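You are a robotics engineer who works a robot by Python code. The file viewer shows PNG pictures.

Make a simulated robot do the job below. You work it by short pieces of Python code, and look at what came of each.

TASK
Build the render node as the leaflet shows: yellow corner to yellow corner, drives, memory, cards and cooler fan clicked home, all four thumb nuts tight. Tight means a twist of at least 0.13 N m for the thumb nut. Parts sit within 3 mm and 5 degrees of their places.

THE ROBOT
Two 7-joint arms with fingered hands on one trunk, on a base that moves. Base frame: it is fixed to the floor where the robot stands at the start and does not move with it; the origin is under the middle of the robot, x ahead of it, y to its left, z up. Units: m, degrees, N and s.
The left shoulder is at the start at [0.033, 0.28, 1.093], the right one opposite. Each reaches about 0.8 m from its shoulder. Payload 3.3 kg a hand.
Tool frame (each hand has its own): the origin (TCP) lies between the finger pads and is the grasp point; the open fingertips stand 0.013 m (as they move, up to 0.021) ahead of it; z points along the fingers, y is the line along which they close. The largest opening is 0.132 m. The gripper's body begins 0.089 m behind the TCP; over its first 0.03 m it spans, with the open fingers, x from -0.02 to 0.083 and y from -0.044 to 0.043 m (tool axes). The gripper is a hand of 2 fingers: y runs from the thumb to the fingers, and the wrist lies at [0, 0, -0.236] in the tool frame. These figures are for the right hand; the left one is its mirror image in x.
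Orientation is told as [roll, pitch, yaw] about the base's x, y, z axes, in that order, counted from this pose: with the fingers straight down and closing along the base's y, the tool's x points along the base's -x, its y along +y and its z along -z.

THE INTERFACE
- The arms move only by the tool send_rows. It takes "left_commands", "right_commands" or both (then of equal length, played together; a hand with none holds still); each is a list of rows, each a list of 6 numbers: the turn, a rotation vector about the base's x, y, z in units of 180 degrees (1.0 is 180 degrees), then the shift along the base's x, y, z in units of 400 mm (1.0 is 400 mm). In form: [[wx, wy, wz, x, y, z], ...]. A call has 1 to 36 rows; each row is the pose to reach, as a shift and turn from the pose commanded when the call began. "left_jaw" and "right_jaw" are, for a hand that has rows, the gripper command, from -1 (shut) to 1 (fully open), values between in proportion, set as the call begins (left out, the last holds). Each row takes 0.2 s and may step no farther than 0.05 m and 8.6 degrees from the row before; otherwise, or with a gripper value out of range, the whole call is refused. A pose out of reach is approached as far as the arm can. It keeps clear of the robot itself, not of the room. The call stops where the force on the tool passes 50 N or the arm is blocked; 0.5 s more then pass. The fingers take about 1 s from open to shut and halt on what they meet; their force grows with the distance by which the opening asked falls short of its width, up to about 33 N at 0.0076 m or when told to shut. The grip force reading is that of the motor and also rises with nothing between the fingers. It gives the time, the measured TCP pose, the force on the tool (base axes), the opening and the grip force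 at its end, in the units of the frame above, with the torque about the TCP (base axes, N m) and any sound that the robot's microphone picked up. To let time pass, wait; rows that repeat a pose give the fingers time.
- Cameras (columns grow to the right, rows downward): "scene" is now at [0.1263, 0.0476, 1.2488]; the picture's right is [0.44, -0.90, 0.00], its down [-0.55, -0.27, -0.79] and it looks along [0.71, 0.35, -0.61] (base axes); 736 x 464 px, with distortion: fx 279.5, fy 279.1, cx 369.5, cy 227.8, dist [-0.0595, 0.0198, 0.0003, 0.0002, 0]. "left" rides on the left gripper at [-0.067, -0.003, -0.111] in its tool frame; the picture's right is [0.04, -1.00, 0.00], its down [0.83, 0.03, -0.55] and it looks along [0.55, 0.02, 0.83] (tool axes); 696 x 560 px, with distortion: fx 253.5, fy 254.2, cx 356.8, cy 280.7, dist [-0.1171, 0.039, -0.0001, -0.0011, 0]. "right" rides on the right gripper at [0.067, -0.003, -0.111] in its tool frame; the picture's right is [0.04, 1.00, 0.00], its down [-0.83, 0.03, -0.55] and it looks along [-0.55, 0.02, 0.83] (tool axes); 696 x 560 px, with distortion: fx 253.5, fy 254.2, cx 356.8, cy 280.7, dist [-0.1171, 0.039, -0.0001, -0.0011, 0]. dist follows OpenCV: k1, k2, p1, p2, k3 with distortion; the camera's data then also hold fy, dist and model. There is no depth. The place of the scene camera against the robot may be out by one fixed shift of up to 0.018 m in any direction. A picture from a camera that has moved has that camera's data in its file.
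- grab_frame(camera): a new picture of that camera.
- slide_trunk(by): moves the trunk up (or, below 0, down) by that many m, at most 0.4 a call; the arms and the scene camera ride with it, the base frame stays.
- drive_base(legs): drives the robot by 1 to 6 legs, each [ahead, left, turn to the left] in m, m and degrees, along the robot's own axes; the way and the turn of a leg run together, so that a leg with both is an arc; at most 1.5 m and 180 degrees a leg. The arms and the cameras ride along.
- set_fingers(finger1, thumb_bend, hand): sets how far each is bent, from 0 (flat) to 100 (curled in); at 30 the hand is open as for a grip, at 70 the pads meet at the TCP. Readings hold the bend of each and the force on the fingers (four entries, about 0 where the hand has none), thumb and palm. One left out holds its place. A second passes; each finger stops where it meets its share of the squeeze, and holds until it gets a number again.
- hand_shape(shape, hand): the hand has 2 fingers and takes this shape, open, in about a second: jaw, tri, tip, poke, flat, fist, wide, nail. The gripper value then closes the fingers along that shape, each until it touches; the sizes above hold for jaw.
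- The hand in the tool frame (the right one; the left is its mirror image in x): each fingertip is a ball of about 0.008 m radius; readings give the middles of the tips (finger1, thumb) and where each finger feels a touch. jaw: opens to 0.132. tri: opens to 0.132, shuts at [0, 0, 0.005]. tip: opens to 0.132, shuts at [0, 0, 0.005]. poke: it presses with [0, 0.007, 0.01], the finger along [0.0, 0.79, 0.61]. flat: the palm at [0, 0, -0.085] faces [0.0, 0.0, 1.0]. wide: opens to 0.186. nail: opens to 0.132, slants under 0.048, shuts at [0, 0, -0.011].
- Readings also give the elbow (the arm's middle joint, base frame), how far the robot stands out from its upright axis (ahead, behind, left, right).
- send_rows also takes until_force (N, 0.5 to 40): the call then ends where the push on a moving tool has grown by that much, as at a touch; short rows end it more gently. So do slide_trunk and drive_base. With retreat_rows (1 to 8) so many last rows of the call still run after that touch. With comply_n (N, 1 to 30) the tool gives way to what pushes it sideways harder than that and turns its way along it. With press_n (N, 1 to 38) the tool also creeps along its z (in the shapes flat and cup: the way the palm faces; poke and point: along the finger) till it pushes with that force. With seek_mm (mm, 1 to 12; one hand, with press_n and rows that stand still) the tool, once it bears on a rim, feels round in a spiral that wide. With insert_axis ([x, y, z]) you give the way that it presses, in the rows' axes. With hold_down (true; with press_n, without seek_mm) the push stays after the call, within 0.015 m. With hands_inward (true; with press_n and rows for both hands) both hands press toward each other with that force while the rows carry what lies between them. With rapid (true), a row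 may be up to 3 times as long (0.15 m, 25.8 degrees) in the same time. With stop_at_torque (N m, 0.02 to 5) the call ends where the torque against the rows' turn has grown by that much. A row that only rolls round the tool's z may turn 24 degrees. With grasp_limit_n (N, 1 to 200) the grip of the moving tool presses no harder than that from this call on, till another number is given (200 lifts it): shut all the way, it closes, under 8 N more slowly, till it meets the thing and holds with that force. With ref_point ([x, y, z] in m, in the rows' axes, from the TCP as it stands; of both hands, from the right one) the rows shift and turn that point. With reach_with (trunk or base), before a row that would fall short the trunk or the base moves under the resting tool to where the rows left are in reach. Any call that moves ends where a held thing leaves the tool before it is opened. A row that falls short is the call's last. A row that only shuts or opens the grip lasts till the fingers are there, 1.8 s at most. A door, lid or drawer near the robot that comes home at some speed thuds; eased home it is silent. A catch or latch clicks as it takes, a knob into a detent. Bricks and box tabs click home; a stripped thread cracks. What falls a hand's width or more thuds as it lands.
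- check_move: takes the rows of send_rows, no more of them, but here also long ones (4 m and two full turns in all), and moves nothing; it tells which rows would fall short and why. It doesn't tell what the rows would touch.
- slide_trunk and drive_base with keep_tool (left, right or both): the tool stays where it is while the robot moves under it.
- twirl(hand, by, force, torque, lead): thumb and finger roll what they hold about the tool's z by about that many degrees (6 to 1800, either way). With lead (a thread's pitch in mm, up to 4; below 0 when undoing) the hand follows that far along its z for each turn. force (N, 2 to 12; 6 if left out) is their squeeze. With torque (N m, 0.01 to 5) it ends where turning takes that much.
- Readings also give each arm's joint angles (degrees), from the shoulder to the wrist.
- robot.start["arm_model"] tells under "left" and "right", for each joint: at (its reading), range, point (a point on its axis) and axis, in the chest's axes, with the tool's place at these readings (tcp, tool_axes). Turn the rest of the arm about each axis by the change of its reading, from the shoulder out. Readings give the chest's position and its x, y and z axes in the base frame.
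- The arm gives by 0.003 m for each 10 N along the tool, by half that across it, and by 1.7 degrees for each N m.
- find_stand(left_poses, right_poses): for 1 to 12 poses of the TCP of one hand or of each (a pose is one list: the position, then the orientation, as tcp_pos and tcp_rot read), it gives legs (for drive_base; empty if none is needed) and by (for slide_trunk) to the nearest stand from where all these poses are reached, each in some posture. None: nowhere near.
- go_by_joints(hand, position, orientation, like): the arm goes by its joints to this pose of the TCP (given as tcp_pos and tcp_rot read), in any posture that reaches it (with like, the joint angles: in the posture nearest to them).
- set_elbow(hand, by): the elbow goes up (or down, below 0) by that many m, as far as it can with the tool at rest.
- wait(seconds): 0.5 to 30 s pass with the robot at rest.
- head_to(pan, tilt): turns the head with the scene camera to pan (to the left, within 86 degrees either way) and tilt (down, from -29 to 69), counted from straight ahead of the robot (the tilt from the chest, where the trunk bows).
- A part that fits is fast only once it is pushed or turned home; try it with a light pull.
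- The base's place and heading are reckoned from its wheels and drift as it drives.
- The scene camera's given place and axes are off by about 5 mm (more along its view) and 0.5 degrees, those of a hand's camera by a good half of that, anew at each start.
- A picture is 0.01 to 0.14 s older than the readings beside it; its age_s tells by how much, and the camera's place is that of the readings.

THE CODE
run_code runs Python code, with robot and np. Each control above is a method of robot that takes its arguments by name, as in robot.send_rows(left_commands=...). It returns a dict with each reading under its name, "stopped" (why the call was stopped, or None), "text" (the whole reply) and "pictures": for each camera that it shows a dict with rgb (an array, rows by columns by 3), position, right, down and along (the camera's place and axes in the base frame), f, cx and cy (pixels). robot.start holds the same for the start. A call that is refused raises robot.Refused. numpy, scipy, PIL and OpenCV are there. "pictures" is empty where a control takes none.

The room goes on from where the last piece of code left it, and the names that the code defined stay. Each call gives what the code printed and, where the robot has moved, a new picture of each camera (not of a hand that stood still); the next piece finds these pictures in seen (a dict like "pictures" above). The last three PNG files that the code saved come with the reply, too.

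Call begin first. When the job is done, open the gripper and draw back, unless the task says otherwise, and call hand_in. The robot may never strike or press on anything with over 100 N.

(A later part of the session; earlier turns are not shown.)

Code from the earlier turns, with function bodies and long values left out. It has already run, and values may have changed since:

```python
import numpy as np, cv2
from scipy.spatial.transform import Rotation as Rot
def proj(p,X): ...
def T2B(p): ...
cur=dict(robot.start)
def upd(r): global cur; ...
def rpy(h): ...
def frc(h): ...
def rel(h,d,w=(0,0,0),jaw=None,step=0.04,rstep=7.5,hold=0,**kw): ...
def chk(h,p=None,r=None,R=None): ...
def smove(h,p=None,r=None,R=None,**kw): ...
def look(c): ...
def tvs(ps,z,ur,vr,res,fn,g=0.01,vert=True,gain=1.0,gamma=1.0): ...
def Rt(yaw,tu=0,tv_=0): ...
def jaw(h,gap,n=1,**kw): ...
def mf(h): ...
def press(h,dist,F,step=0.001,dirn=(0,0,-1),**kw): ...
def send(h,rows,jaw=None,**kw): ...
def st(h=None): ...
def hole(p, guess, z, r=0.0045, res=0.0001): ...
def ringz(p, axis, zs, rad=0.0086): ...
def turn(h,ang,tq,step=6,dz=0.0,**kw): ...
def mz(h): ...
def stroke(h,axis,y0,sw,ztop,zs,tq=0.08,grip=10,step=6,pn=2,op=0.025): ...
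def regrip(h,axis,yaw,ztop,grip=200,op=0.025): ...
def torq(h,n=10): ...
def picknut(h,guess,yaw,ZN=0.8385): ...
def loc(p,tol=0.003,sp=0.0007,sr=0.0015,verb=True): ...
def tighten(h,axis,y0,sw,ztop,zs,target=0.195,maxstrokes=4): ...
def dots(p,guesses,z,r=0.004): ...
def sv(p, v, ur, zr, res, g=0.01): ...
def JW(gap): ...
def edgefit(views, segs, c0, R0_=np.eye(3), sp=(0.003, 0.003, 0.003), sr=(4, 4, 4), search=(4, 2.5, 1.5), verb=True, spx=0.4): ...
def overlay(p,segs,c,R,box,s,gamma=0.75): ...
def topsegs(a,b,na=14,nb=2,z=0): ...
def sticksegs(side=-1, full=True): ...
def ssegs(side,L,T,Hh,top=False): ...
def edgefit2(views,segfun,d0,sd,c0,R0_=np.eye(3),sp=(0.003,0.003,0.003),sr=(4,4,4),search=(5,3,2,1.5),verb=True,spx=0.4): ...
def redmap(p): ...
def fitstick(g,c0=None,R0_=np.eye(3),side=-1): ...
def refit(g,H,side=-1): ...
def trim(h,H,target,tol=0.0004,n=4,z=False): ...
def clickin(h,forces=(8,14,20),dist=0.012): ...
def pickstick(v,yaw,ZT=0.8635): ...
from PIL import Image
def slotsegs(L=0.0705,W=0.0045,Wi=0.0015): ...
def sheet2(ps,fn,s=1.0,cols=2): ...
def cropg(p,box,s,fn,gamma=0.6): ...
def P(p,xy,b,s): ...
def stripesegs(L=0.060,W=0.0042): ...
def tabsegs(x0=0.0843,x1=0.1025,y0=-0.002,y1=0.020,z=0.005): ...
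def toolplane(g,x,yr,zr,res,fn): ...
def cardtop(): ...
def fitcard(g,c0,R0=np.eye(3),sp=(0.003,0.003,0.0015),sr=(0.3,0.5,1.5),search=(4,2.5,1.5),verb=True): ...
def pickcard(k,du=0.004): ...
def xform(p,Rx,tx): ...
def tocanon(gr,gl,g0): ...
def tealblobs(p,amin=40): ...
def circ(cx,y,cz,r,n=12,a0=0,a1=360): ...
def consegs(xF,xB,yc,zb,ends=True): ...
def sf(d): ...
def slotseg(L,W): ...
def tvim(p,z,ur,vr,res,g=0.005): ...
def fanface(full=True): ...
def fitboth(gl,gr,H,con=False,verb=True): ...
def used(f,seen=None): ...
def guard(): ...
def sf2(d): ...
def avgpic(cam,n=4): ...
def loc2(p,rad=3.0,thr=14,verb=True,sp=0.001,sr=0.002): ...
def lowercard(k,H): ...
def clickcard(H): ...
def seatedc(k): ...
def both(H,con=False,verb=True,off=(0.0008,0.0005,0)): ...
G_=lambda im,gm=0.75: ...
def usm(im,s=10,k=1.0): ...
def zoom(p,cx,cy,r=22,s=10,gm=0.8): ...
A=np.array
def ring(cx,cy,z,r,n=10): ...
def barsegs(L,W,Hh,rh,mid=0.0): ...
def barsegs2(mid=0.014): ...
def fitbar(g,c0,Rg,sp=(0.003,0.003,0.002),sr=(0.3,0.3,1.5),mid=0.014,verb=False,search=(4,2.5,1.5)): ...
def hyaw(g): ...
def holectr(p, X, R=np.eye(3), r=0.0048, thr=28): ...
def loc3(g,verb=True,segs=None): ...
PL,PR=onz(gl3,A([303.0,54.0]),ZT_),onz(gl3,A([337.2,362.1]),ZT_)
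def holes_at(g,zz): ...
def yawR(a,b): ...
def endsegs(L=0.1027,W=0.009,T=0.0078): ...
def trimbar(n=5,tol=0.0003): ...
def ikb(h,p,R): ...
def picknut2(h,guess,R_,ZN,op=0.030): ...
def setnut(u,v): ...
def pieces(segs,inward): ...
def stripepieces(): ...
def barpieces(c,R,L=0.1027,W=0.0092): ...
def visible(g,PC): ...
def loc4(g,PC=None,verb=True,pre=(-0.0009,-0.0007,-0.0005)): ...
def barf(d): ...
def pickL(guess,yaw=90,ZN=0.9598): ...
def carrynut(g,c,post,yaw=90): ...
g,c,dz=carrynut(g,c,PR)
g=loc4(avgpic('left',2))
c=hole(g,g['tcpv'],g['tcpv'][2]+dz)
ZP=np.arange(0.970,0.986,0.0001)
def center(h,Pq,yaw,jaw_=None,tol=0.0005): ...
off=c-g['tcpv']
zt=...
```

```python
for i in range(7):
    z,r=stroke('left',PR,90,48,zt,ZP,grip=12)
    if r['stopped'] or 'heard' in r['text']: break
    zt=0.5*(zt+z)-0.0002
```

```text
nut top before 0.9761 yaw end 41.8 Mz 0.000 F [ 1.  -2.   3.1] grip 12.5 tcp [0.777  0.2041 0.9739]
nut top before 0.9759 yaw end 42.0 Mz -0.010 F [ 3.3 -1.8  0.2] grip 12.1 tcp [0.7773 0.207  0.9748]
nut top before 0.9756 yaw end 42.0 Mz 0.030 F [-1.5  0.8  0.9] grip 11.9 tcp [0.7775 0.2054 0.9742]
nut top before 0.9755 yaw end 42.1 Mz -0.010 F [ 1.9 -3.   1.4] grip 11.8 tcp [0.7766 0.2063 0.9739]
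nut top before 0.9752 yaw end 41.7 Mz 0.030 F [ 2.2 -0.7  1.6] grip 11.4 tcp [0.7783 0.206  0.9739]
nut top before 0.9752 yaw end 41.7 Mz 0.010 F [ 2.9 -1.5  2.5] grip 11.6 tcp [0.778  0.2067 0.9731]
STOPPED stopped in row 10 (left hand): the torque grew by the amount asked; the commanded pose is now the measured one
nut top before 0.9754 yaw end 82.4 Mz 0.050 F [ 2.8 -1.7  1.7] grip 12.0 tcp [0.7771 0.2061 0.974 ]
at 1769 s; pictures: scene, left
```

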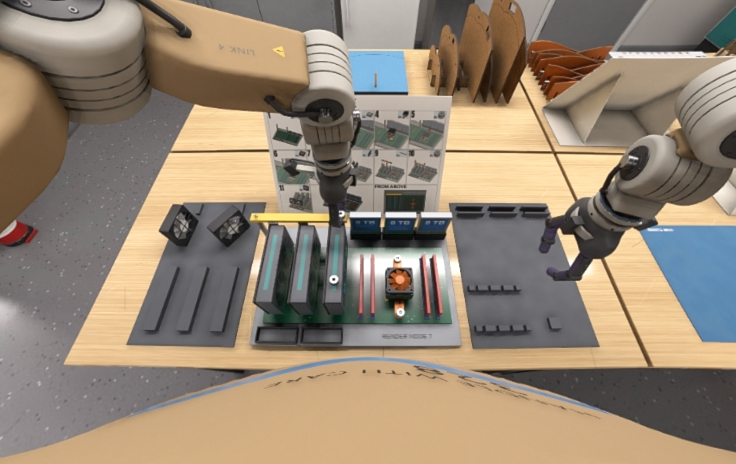

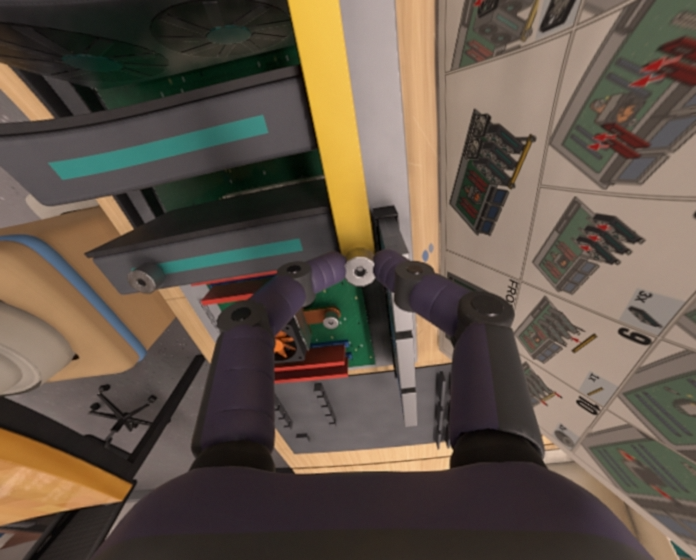

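```python
t=tighten('left',PR,90,36,0.9751,ZP,target=0.185,maxstrokes=3); print('torque',t); st('left')
```

```text
zero (-0.008, 0.006) top 0.9755
  yaw 108.0 (0.112, 0.004) 32.7 [ 1.7 -0.9  0.7]
  yaw 96.1 (0.122, 0.005) 32.8 [0.8 1.3 0.1]
  yaw 84.0 (0.159, 0.004) 32.7 [ 2.  -1.7 -0.5]
  yaw 78.0 (0.17, 0.003) 32.8 [ 2.5 -2.1  0.7]
  yaw 71.9 (0.183, 0.006) 33.3 [ 2.5 -1.1 -0.8]
torque 0.191
left p [0.7767 0.2071 0.9737] rpy [ 0.8 -0.3 71.9] F [ 2.5 -1.1 -0.8] M [-0.02 -0.02  0.2 ] gap 0.0133 g 33.3 q [99, -9, -124, 70, -60, 20, -27]
at 1812 s; pictures: scene, left
```

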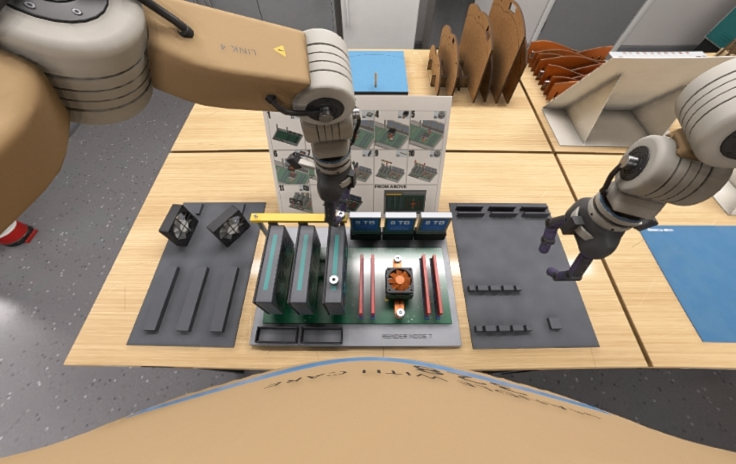

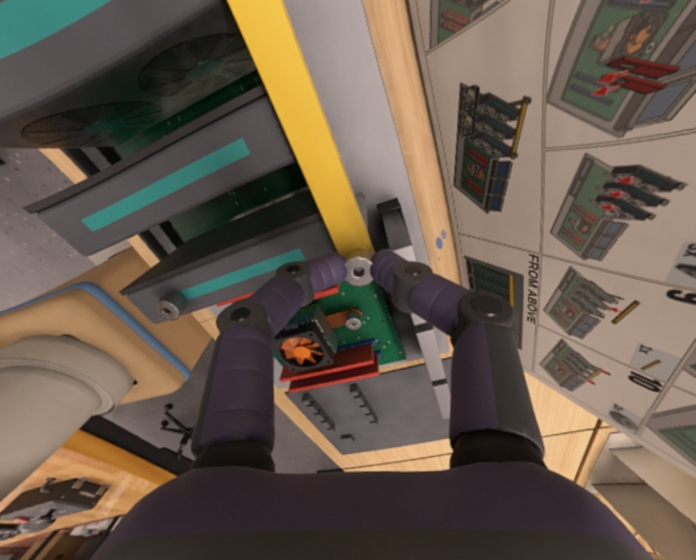

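```python
turn('left',3,None,step=3); jaw('left',0.03); print(torq('left',3))
rel('left',(0,0,0.035),step=0.008)
smove('left',(0.640,0.214,1.003),R=Rt(90),step=0.02,hold=3); st('left')
g,c=pickL(A([0.6388,0.2133]))
Image.fromarray(zoom(g,360,265,45,7)).save('a.png')
```

```text
(-0.003, 0.012)
left p [0.6402 0.2151 1.003 ] rpy [ 0.1 -0.2 89.9] F [ 0.9 -0.4  0.9] M [ 0.02 -0.01  0.03] gap 0.032 g 0.1 q [102, -1, -110, 112, -67, 4, 22]
loc4 n=117 [-0.1   1.54 -0.19] [-0.26 -0.21 -0.04]
loc4 n=106 [-0.64  0.18 -0.66] [-0.06 -0.41 -0.03]
[0.6382 0.2137 0.9598] [0.6375 0.2135 0.9748]
loc4 n=94 [-1.16  0.92 -0.54] [-0.08 -0.33 -0.01]
[0.6383 0.2136 0.9598] err [-0.4 -0.5 -0.3] [358.1502 269.5152]
left p [0.6394 0.2139 0.9618] rpy [ 0.1 -0.2 89.9] F [ 0.6 -0.1 -0.4] M [-0.02  0.03  0.  ] gap 0.032 g 0.0 q [96, -2, -114, 108, -65, -2, 19]
at 1822 s; pictures: scene, left, a.png
```

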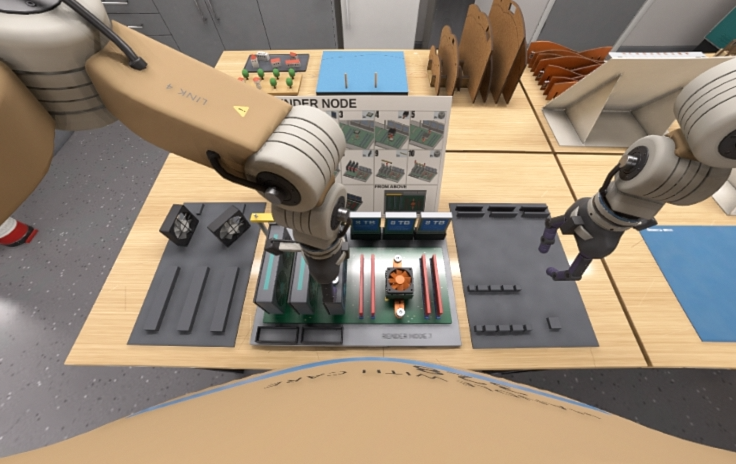

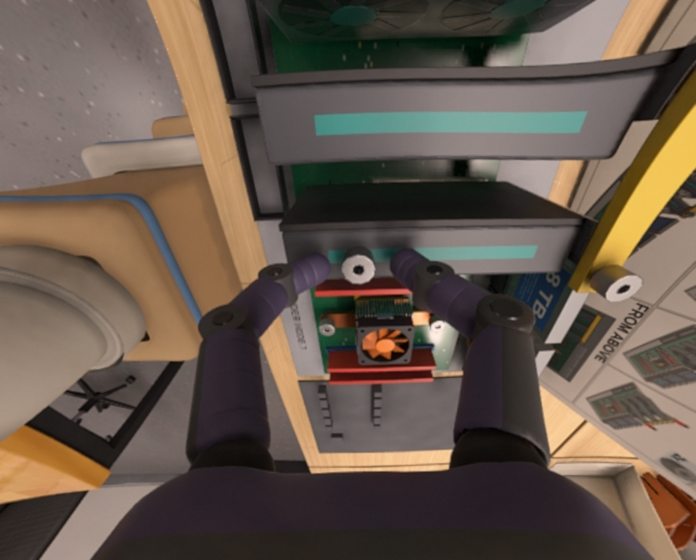

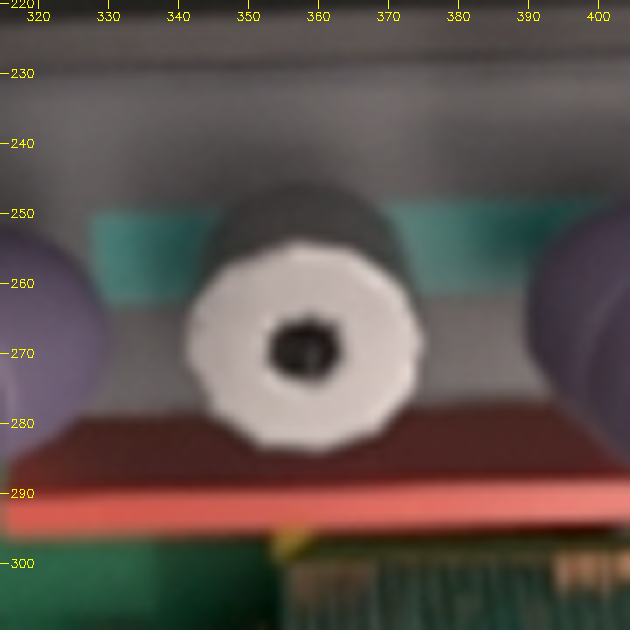

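```python
g,c,dz=carrynut(g,c,PL,yaw=130)
Image.fromarray(zoom(g,360,258,45,7)).save('a.png'); print(proj(g,PL),proj(g,c-[0,0,0.015]),proj(g,np.r_[PL[:2],0.9597]))
```

```text
left p [0.6395 0.2137 0.9618] rpy [ 0.1 -0.2 89.9] F [-0.2 -0.3 -0.1] M [ 0.01 -0.01  0.02] gap 0.0141 g 12.0 q [96, -2, -114, 108, -65, -2, 19]
[[-0.0009, 0.0104, 0.0046], [0.0011, -0.0067, 0.0042]]
loc4 n=139 [ 0.34 -0.73  0.85] [ 0.43 -0.05 -0.08]
nut [0.776  0.3866 0.9989] rel [-0.2 -1.5 -0.8] [356.7371 270.3943]
nut [0.7774 0.3874 0.9883] err [-0.63 -0.43  0.  ]
nut [0.7768 0.3875 0.9886] err [-0.08 -0.46  0.  ]
nut [0.7766 0.3875 0.9885] err [ 0.16 -0.5   0.  ]
nut [0.7769 0.3869 0.9892] err [-0.16  0.14  0.  ]
left p [0.7777 0.388  0.9888] rpy [  0.5   0.2 130. ] F [-0.1 -0.8  0.4] M [ 0.01 -0.04 -0.01] gap 0.0138 g 11.9 q [102, 26, -119, 92, -65, 10, 16]
[358.3653 252.89  ] [358.4362 256.4117] [358.3577 244.8958]
at 1832 s; pictures: scene, left, a.png
```

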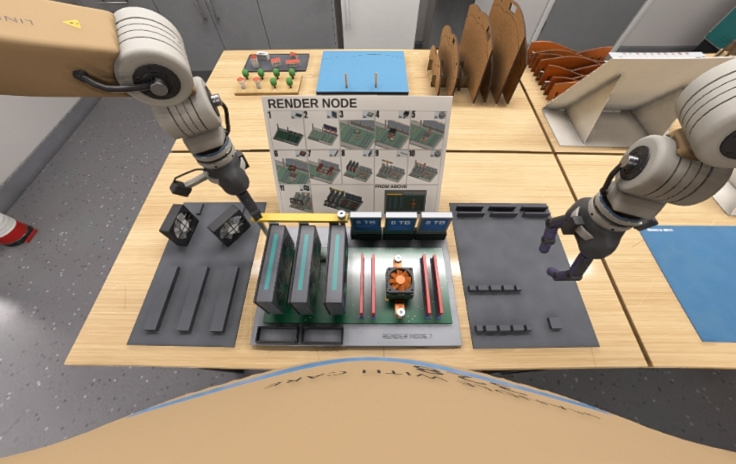

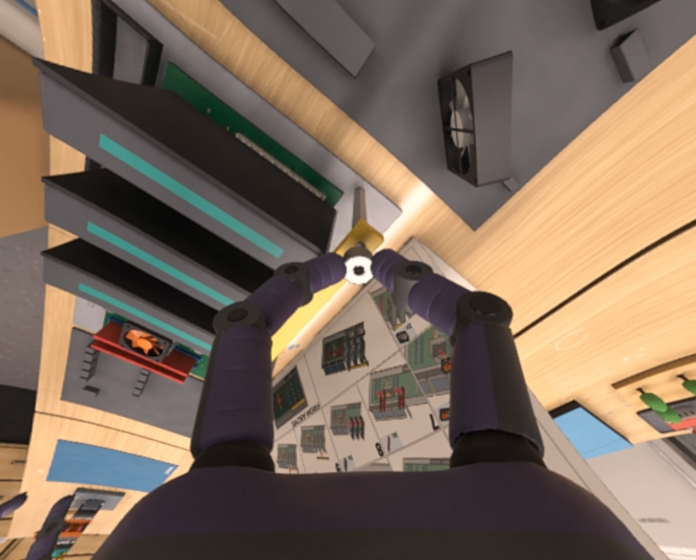

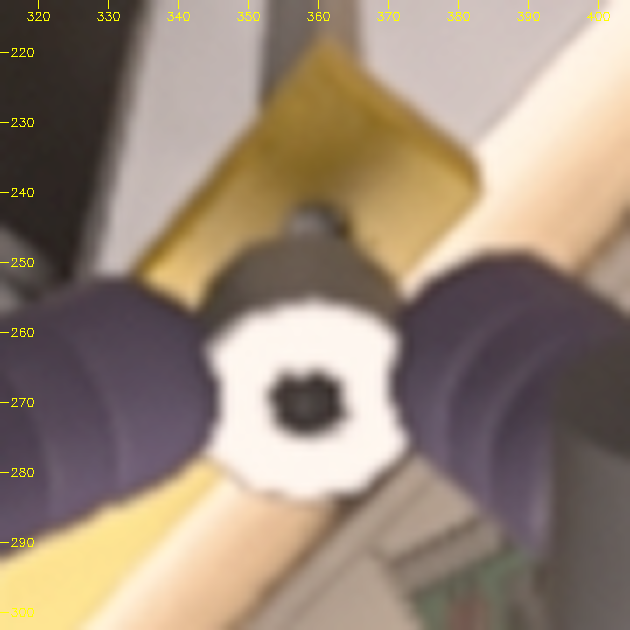

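```python
press('left',0.02,2,step=0.0007); st('left')
g=loc4(avgpic('left',2)); c=hole(g,g['tcpv'],g['tcpv'][2]+dz); print(c,g['tcpv'],'ringz',ringz(g,PL,ZP))
Image.fromarray(zoom(g,360,258,45,7)).save('a.png')
print([ (y,chk('left',(0.7768,0.387,0.977),None,Rt(y)).startswith('every')) for y in (75,180)])
```

```text
STOPPED stopped in row 8 (left hand): the force on the tool changed by as much as was asked; the commanded pose now li
left p [0.7781 0.388  0.9848] rpy [  0.5   0.2 130. ] F [-0.   0.9  0.6] M [ 0.   -0.02  0.01] gap 0.014 g 12.1 q [101, 26, -119, 92, -64, 9, 16]
loc4 n=134 [-0.9  -0.28  1.18] [ 0.28 -0.02 -0.13]
[0.7768 0.3863 0.9844] [0.7767 0.3877 0.9852] ringz 0.9847999999999983
[(75, True), (180, True)]
at 1834 s; pictures: scene, left, a.png
```

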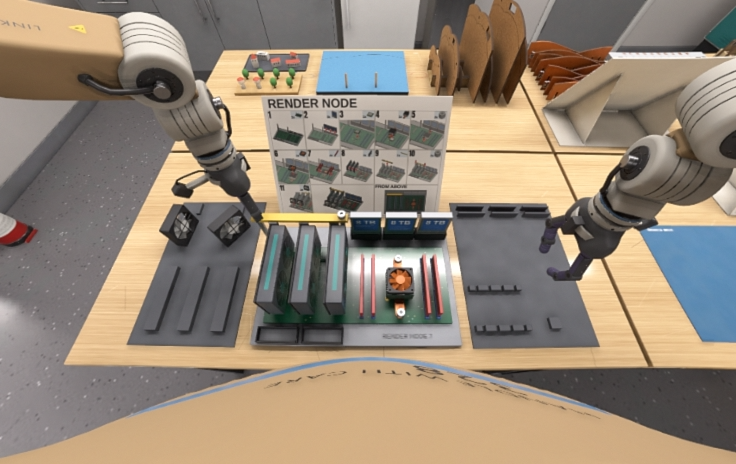

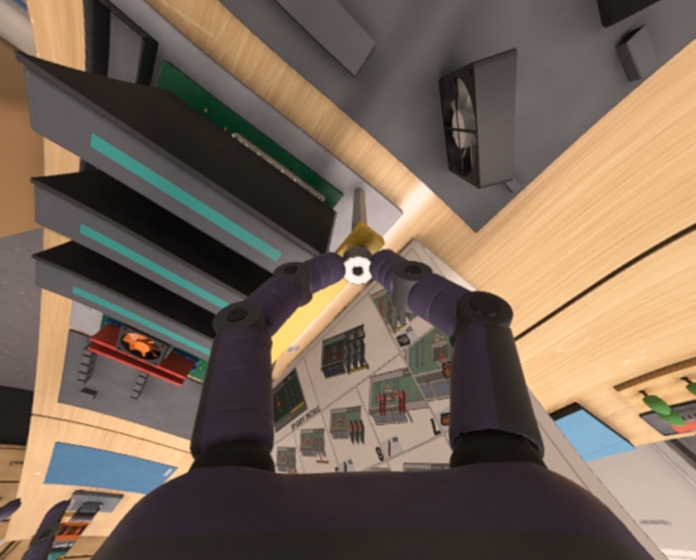

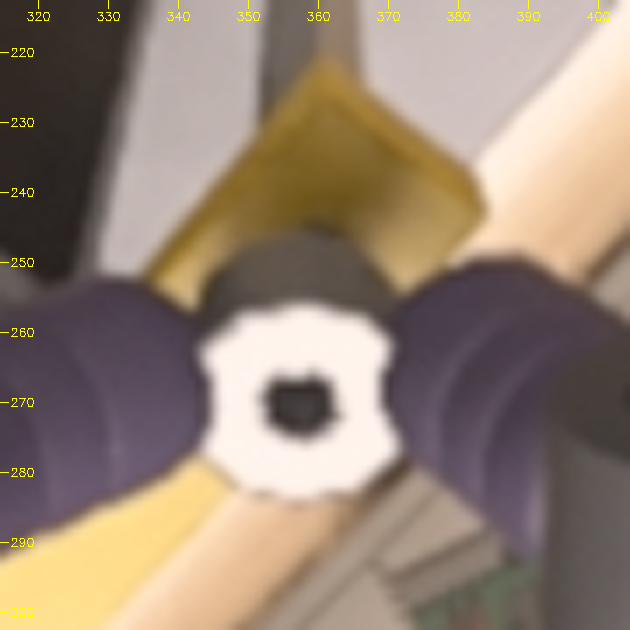

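```python
rel('left',(0.0005,0.0010,0.002),hold=2)
g=loc4(avgpic('left',2)); c=hole(g,g['tcpv'],g['tcpv'][2]+dz); print(c,proj(g,c))
im1=zoom(g,360,258,35,8)
press('left',0.016,2,step=0.0006); st('left')
g=loc4(avgpic('left',2)); c=hole(g,g['tcpv'],g['tcpv'][2]+dz); print(c,g['tcpv'],'ringz',ringz(g,PL,ZP))
Image.fromarray(np.hstack([im1,zoom(g,360,258,35,8)])).save('a.png')
```

```text
loc4 n=132 [-1.2  -0.19  0.98] [ 0.33 -0.01 -0.14]
[0.7771 0.3868 0.9866] [357.2933 270.3951]
STOPPED stopped in row 16 (left hand): the force on the tool changed by as much as was asked; the commanded pose now l
left p [0.7778 0.3898 0.9785] rpy [  0.5   0.2 130. ] F [-1.4  1.1 -1.3] M [ 0.01 -0.03 -0.02] gap 0.0141 g 11.7 q [100, 25, -120, 91, -64, 9, 15]
loc4 n=135 [-0.37  0.12  1.01] [ 0.31 -0.03 -0.09]
[0.7765 0.3876 0.9781] [0.7768 0.3887 0.9789] ringz 0.9765999999999992
at 1838 s; pictures: scene, left, a.png
```

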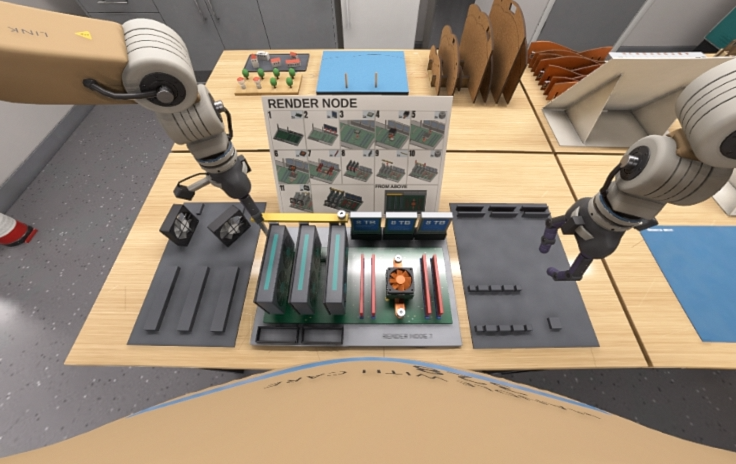

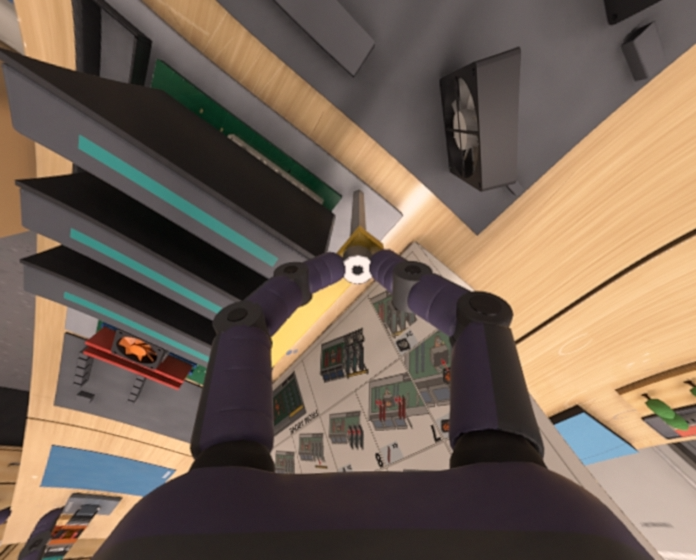

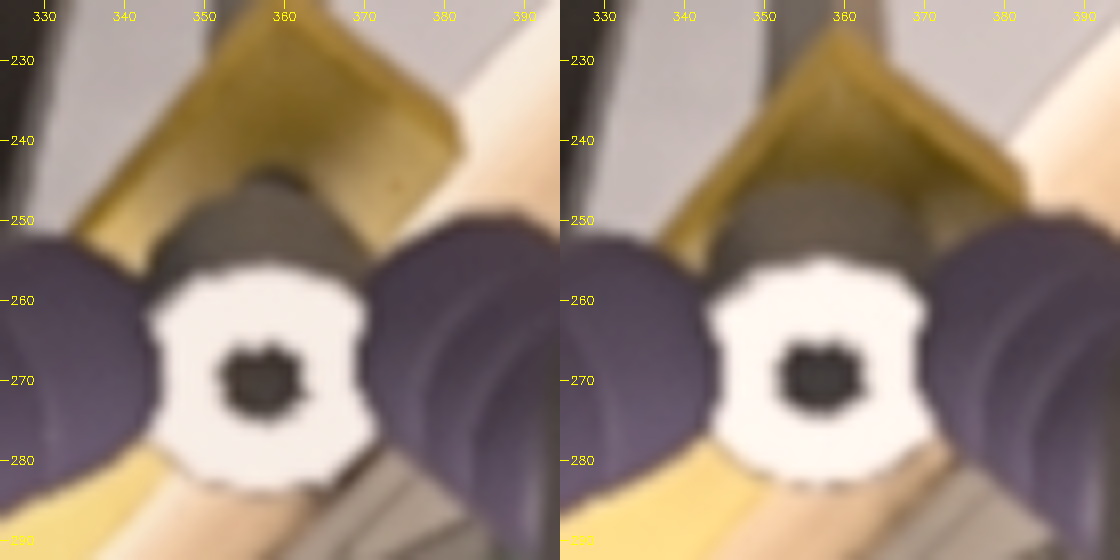

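```python
PL2=A([0.7768,0.3873,0.9703])
off=c-g['tcpv']; off[2]=0
r=turn('left',-48,0.08,press_n=2,ref_point=[float(x) for x in T2B(off)]); st('left')
zt=0.9772
for i in range(5):
    z,r=stroke('left',PL2,130,48,zt,ZP,grip=12)
    if r['stopped'] or 'heard' in r['text']: break
    zt-=0.00013
```

```text
left p [0.7803 0.3878 0.9771] rpy [ 0.4 -0.1 82. ] F [2.6 2.2 0.8] M [ 0.   -0.03  0.01] gap 0.0142 g 12.3 q [103, 23, -126, 92, -59, 11, -30]
nut top before 0.9752 yaw end 81.5 Mz 0.000 F [ 2.1 -0.9  1.8] grip 11.5 tcp [0.7784 0.3881 0.9763]
nut top before 0.9753 yaw end 81.8 Mz -0.010 F [ 1.4 -0.5  1.3] grip 12.3 tcp [0.7784 0.387  0.975 ]
nut top before 0.9747 yaw end 81.8 Mz 0.050 F [-2.2 -0.4  2.5] grip 11.8 tcp [0.7783 0.3882 0.9754]
nut top before 0.9746 yaw end 81.8 Mz 0.030 F [0.2 2.8 1.1] grip 12.3 tcp [0.7772 0.3866 0.9762]
nut top before 0.9743 yaw end 81.3 Mz 0.030 F [-1.7 -0.2  2.5] grip 12.3 tcp [0.7794 0.3872 0.9743]
at 1892 s; pictures: scene, left
```

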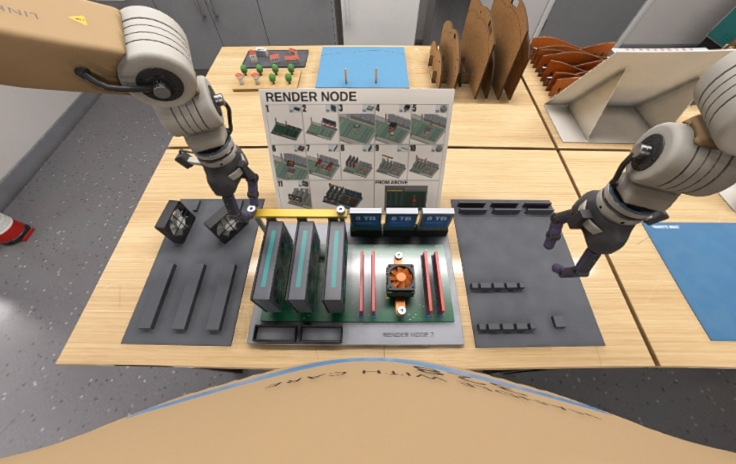

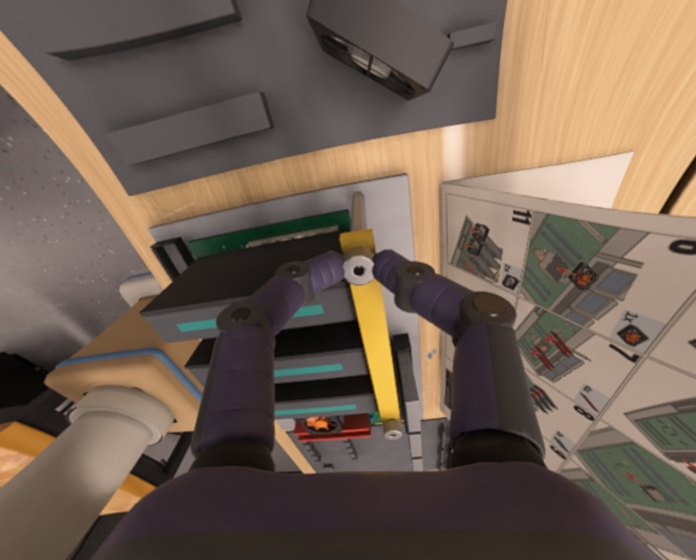

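```python
print(cur.get('chest position'))
for i in range(12):
    z,r=stroke('left',PL2,130,48,max(zt,0.9752),ZP,grip=12)
    if r['stopped'] or 'heard' in r['text']: break
    zt-=0.00013
print(cur.get('chest position'))
```

```text
[0.3039, 0.2547, 1.3178]
nut top before 0.9743 yaw end 81.7 Mz 0.030 F [-0.6 -0.   2.2] grip 12.0 tcp [0.7779 0.3875 0.9751]
nut top before 0.9740 yaw end 81.9 Mz 0.010 F [0.3 0.9 2.1] grip 12.0 tcp [0.7791 0.3877 0.9765]
nut top before 0.9736 yaw end 81.3 Mz 0.020 F [ 2.  -0.9  2. ] grip 12.0 tcp [0.7784 0.3867 0.9759]
nut top before 0.9736 yaw end 81.4 Mz 0.030 F [3.3 0.3 2.4] grip 12.4 tcp [0.7785 0.3879 0.9743]
nut top before 0.9733 yaw end 81.8 Mz 0.030 F [-0.6  0.9  3.1] grip 12.0 tcp [0.7773 0.3875 0.9737]
nut top before 0.9730 yaw end 81.6 Mz 0.010 F [-0.2  2.   1.6] grip 11.8 tcp [0.7773 0.3873 0.9756]
nut top before 0.9729 yaw end 82.1 Mz -0.010 F [ 2.1 -0.9  1.1] grip 11.9 tcp [0.7797 0.3866 0.9749]
nut top before 0.9729 yaw end 81.9 Mz 0.050 F [ 0.6 -1.9  0.8] grip 12.3 tcp [0.7774 0.3879 0.9753]
nut top before 0.9728 yaw end 81.8 Mz 0.040 F [1.1 0.5 2.9] grip 11.7 tcp [0.7788 0.3873 0.9743]
nut top before 0.9724 yaw end 81.7 Mz 0.030 F [-1.7  1.2  1.6] grip 11.9 tcp [0.7779 0.3876 0.9749]
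STOPPED stopped in row 12 (left hand): the torque grew by the amount asked; the commanded pose is now the measured one
nut top before 0.9721 yaw end 109.5 Mz 0.040 F [ 0.1 -2.1  0.3] grip 11.7 tcp [0.7786 0.388  0.9752]
[0.3029, 0.2555, 1.3093]
at 2005 s; pictures: scene, left
```

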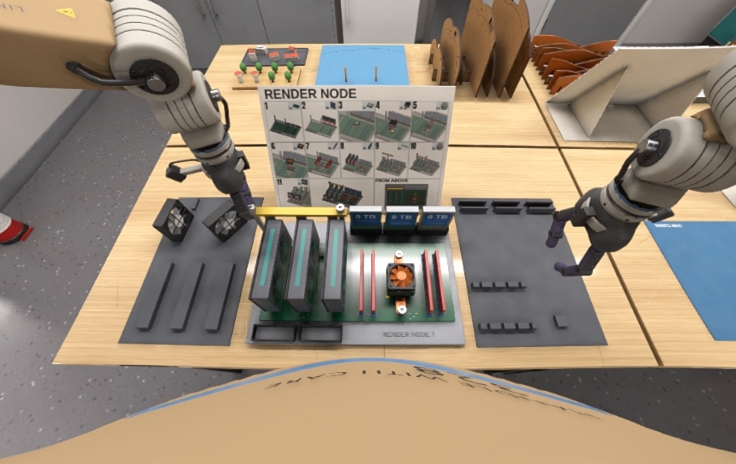

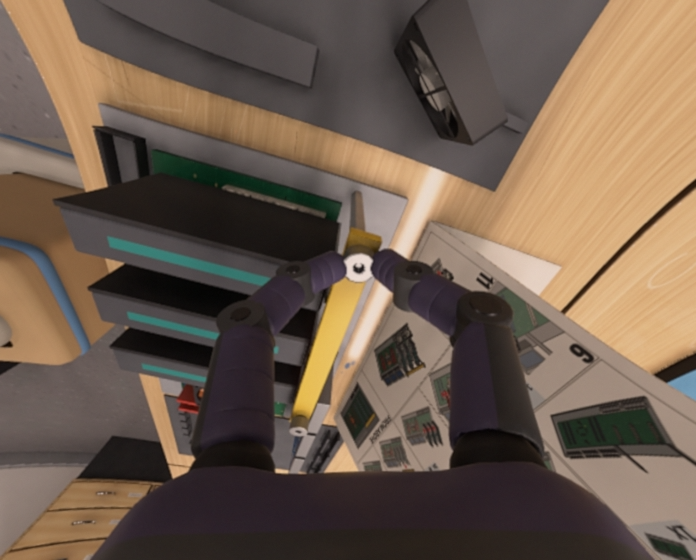

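```python
t=tighten('left',PL2,115,36,0.9748,ZP,target=0.185,maxstrokes=3); print('torque',t); st('left')
```

```text
zero (-0.005, 0.007) top 0.9728
  yaw 133.2 (0.103, 0.008) 32.6 [2.1 2.5 0.5]
  yaw 121.5 (0.142, 0.01) 33.6 [2.7 1.5 0.2]
  yaw 115.2 (0.145, 0.006) 32.9 [ 2.3 -0.7  0.2]
  yaw 109.6 (0.157, 0.007) 33.0 [ 2.8  0.5 -0.5]
  yaw 103.3 (0.157, 0.006) 33.3 [ 2.6 -0.  -0.2]
  yaw 97.5 (0.17, 0.005) 32.7 [ 2.7  0.8 -0.2]
  yaw 91.5 (0.176, 0.005) 32.8 [ 2.3 -0.8  0.1]
  yaw 85.6 (0.206, 0.005) 32.8 [ 1.9 -0.5  0.1]
torque 0.211
left p [0.7794 0.3881 0.9753] rpy [-0.2 -0.1 85.6] F [ 1.9 -0.5  0.1] M [0.   0.   0.17] gap 0.0122 g 32.8 q [106, 24, -125, 94, -60, 12, -25]
at 2064 s; pictures: scene, left
```

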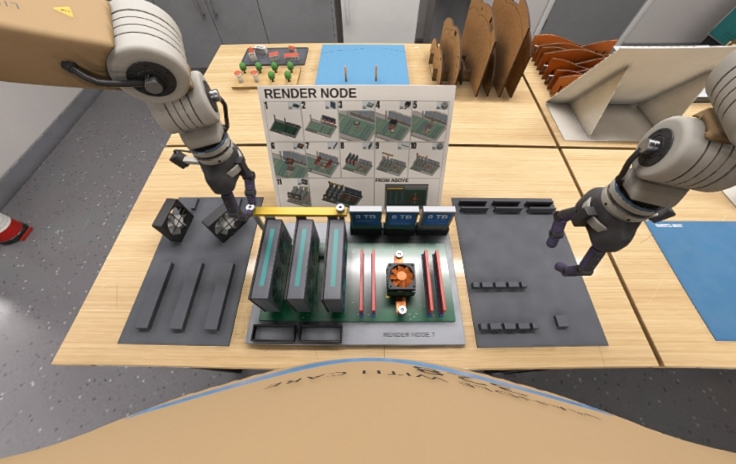

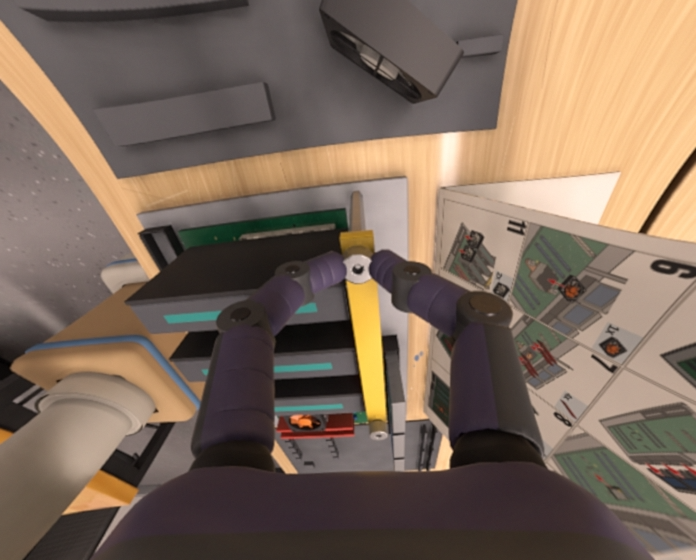

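```python
turn('left',3,None,step=3); jaw('left',0.03)
rel('left',(0,0,0.035),step=0.008)
r=upd(robot.slide_trunk(by=0.04,keep_tool='both')); print(r['stopped'],cur['chest position'])
smove('left',(0.777,0.207,1.005),R=Rt(110),step=0.025,hold=2)
center('left',(PR[0],PR[1],0.99),110)
g,t0=regrip('left',PR,110,0.9751); print('zero',t0,'top',ringz(g,PR,ZP))
for i in range(5):
    r=turn('left',-3,0.22,step=3); tt=torq('left',8); print('  yaw %.1f'%rpy('left')[2],tt,frc('left').round(1))
    if tt[0]-t0[0]>0.17 or 'heard' in r['text']: break
```

```text
None [0.3023, 0.2547, 1.3532]
zero (0.002, 0.005) top 0.9745999999999995
  yaw 106.7 (0.003, 0.003) [-1.4  4.5 -0.1]
  yaw 103.9 (0.033, 0.009) [-1.5  4.5  0.3]
  yaw 100.8 (0.084, 0.006) [-1.9  6.   1.3]
  yaw 97.8 (0.128, 0.009) [-1.3  5.4  0.2]
  yaw 95.3 (0.134, 0.006) [-2.5  7.   0. ]
at 2104 s; pictures: scene, left
```

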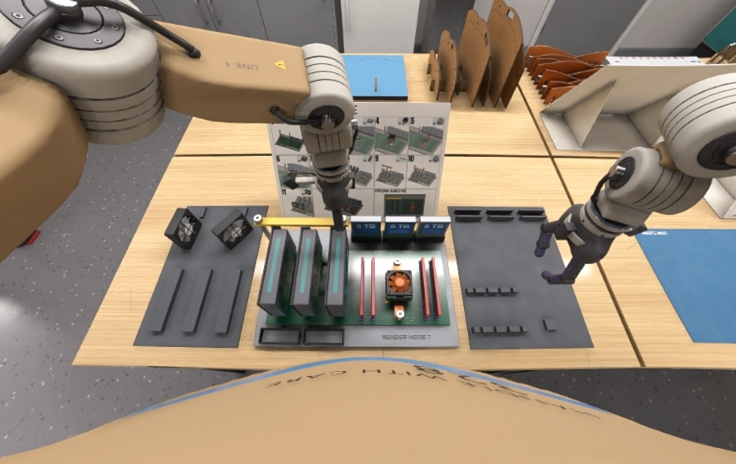

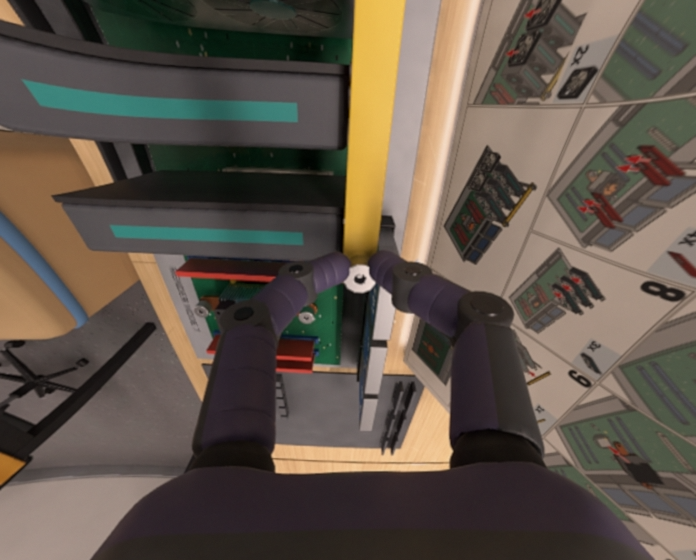

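```python
jaw('left',0.027); upd(robot.wait(seconds=0.5)); st('left')
def centernut(axis,ztop,yaw):
    for it in range(5):
        g=loc4(avgpic('left',2),verb=False); c=hole(g,axis,ztop); d=np.r_[c[:2],ztop-0.0005]-g['tcpv']; w=np.degrees(Rot.from_matrix(Rt(yaw)@g['Rv'].T).as_rotvec())
        print('nut',c,'px',proj(g,c).round(1),'d',(d*1000).round(1),w.round(1))
        if np.abs(d).max()<0.0006 and np.abs(w).max()<0.6: break
        rel('left',d*0.85,w,step=0.008,rstep=6,hold=2)
    return g
g=centernut(PR,0.9750,110); t0=torq('left',8); print(t0)
send('left',[[0]*6]*3,jaw=-1,grasp_limit_n=200); st('left'); print(torq('left',4),cur['left_touch'])
g=look('left'); Image.fromarray(zoom(g,360,265,35,8)).save('a.png')
```

```text
left p [0.7759 0.2102 0.9744] rpy [ 0.3 -0.5 95.3] F [-0.4  0.7 -0.1] M [ 0.05 -0.02  0.03] gap 0.0271 g 0.0 q [94, -8, -120, 67, -63, 15, -7]
nut [0.7763 0.206  0.975 ] px [358.6 278.5] d [ 0.1 -3.9  1.9] [-0.6 -0.5 14.7]
nut [0.7759 0.2057 0.975 ] px [360.2 264.5] d [-0.2  2.7 -1. ] [0.5 0.4 0.5]
nut [0.7759 0.2057 0.975 ] px [360.3 269.2] d [0.5 0.8 0.3] [0.1 0.3 0.2]
nut [0.7758 0.2056 0.975 ] px [359.3 269.4] d [ 0.2  0.1 -0.4] [-0.  -0.3  0.3]
(-0.009, 0.009)
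left p [0.7765 0.207  0.975 ] rpy [  0.2  -0.3 110. ] F [ 0.3  2.6 -0.8] M [-0.    0.02  0.  ] gap 0.0137 g 33.5 q [93, -7, -116, 66, -66, 13, 5]
(0.03, 0.011) [[0.001, 0.0095, 0.0037], [0.0012, -0.0086, 0.0038]]
at 2116 s; pictures: scene, left, a.png
```

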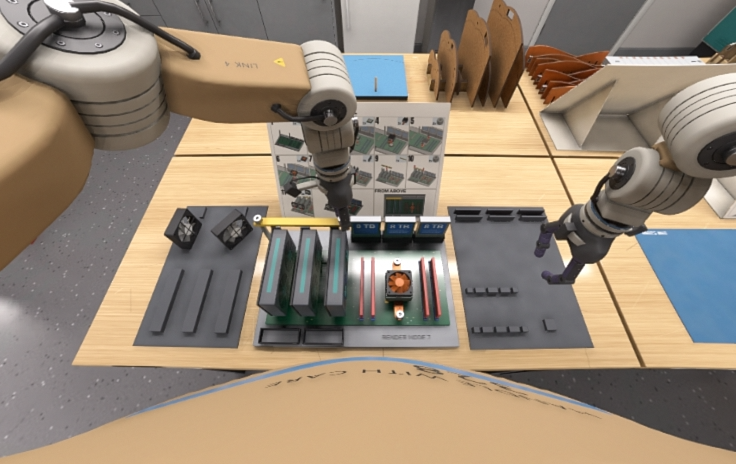

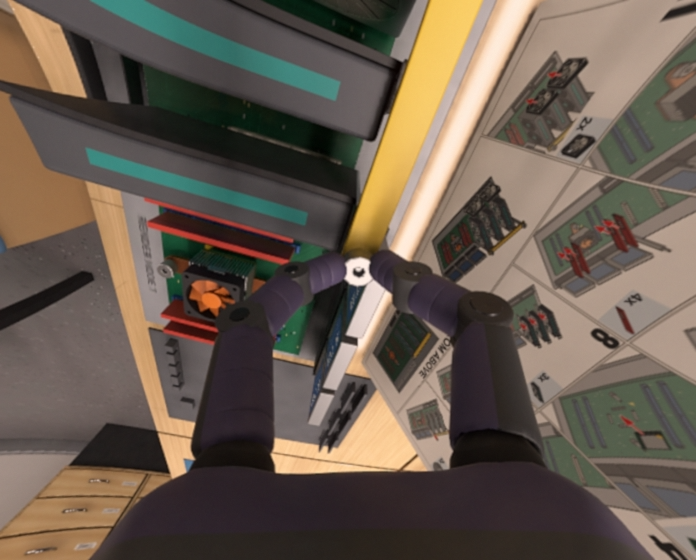

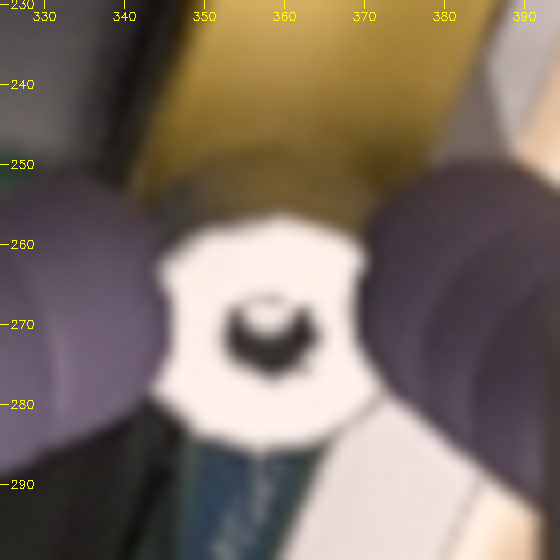

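```python
f=mf('left'); print(f)
rel('left',(0.0004,-0.0013,0),hold=2); print(torq('left',3),mf('left'),cur['left_touch'])
for i in range(7):
    r=turn('left',-3,0.23,step=3); tt=torq('left',8); print('  yaw %.1f'%rpy('left')[2],tt,mf('left').round(1),cur['left_touch'])
    if tt[0]-t0[0]>0.18 or 'heard' in r['text']: break
```

```text
[ 0.0573  3.7036 -0.24  ]
(0.067, 0.003) [-1.5534  4.6685 -0.28  ] [[0.0005, 0.0089, 0.0036], [0.0021, -0.0084, 0.004]]
  yaw 107.3 (-0.018, 0.006) [-2.4  6.7 -0.3] [[0.0021, 0.0093, 0.0042], [0.0027, -0.0084, 0.0042]]
  yaw 104.5 (0.052, 0.005) [-2.2  8.2  0.2] [[0.0008, 0.0087, 0.0043], [0.0023, -0.0082, 0.0041]]
  yaw 101.2 (0.074, 0.009) [-2.1  7.6 -0.1] [[0.0016, 0.0096, 0.0043], [0.0024, -0.0081, 0.0038]]
  yaw 98.7 (0.117, 0.006) [-1.9  9.1 -0.1] [[0.0006, 0.0092, 0.0044], [0.0017, -0.0077, 0.004]]
  yaw 95.6 (0.148, 0.007) [-3.1  9.2 -0.3] [[0.0006, 0.0084, 0.0041], [0.0018, -0.0076, 0.0048]]
  yaw 92.7 (0.171, 0.005) [-0.4  8.7 -0.1] [[0.001, 0.008, 0.0033], [0.0033, -0.0074, 0.0035]]
at 2146 s; pictures: scene, left
```

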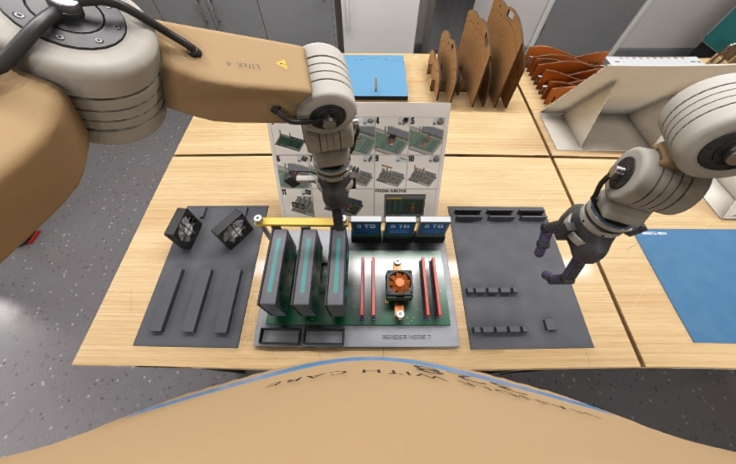

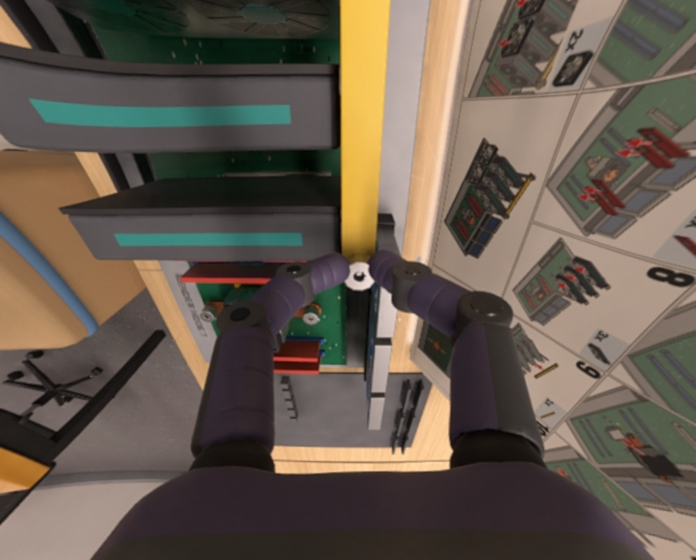

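```python
turn('left',6,None,step=3); jaw('left',0.03)
rel('left',(0,0,0.04),step=0.008)
upd(robot.hand_shape(shape='jaw',hand='left'))
FV=[]
for p,y in [((0.76,0.44,1.02),90),((0.77,0.50,0.99),60),((0.77,0.57,0.98),0),((0.80,0.52,0.98),150)]:
    try: smove('left',p,R=Rt(y),step=0.03,hold=3); st('left'); FV.append(avgpic('left',2))
    except Exception as e: print(p,str(e)[:200])
tvs(FV,0.9045,(0.74,0.88),(0.44,0.66),0.00033,'a.png',g=0.01,vert=True,gamma=0.6)
```

```text
left p [0.762  0.4403 1.0188] rpy [-0.4  0.4 89.8] F [-0.4 -0.1  0. ] M [0.01 0.01 0.  ] gap 0.1314 g 0.0 q [106, 35, -122, 100, -64, 8, -27]
left p [0.7704 0.4993 0.9912] rpy [ 0.3  0.  60. ] F [0.2 0.4 0. ] M [-0.03  0.06  0.02] gap 0.1314 g 0.1 q [103, 40, -126, 93, -62, 8, -69]
left p [0.7683 0.5706 0.9799] rpy [-0.2  0.  -0. ] F [-0.4  0.4  0.4] M [0.03 0.   0.  ] gap 0.1314 g 0.1 q [101, 48, -128, 85, -61, 10, -143]
left p [0.8017 0.5213 0.9798] rpy [  0.2  -0.4 150.2] F [ 0.1 -0.3 -0.5] M [-0.    0.06  0.02] gap 0.1314 g 0.1 q [92, 40, -109, 76, -73, 6, 6]
at 2163 s; pictures: scene, left, a.png
```

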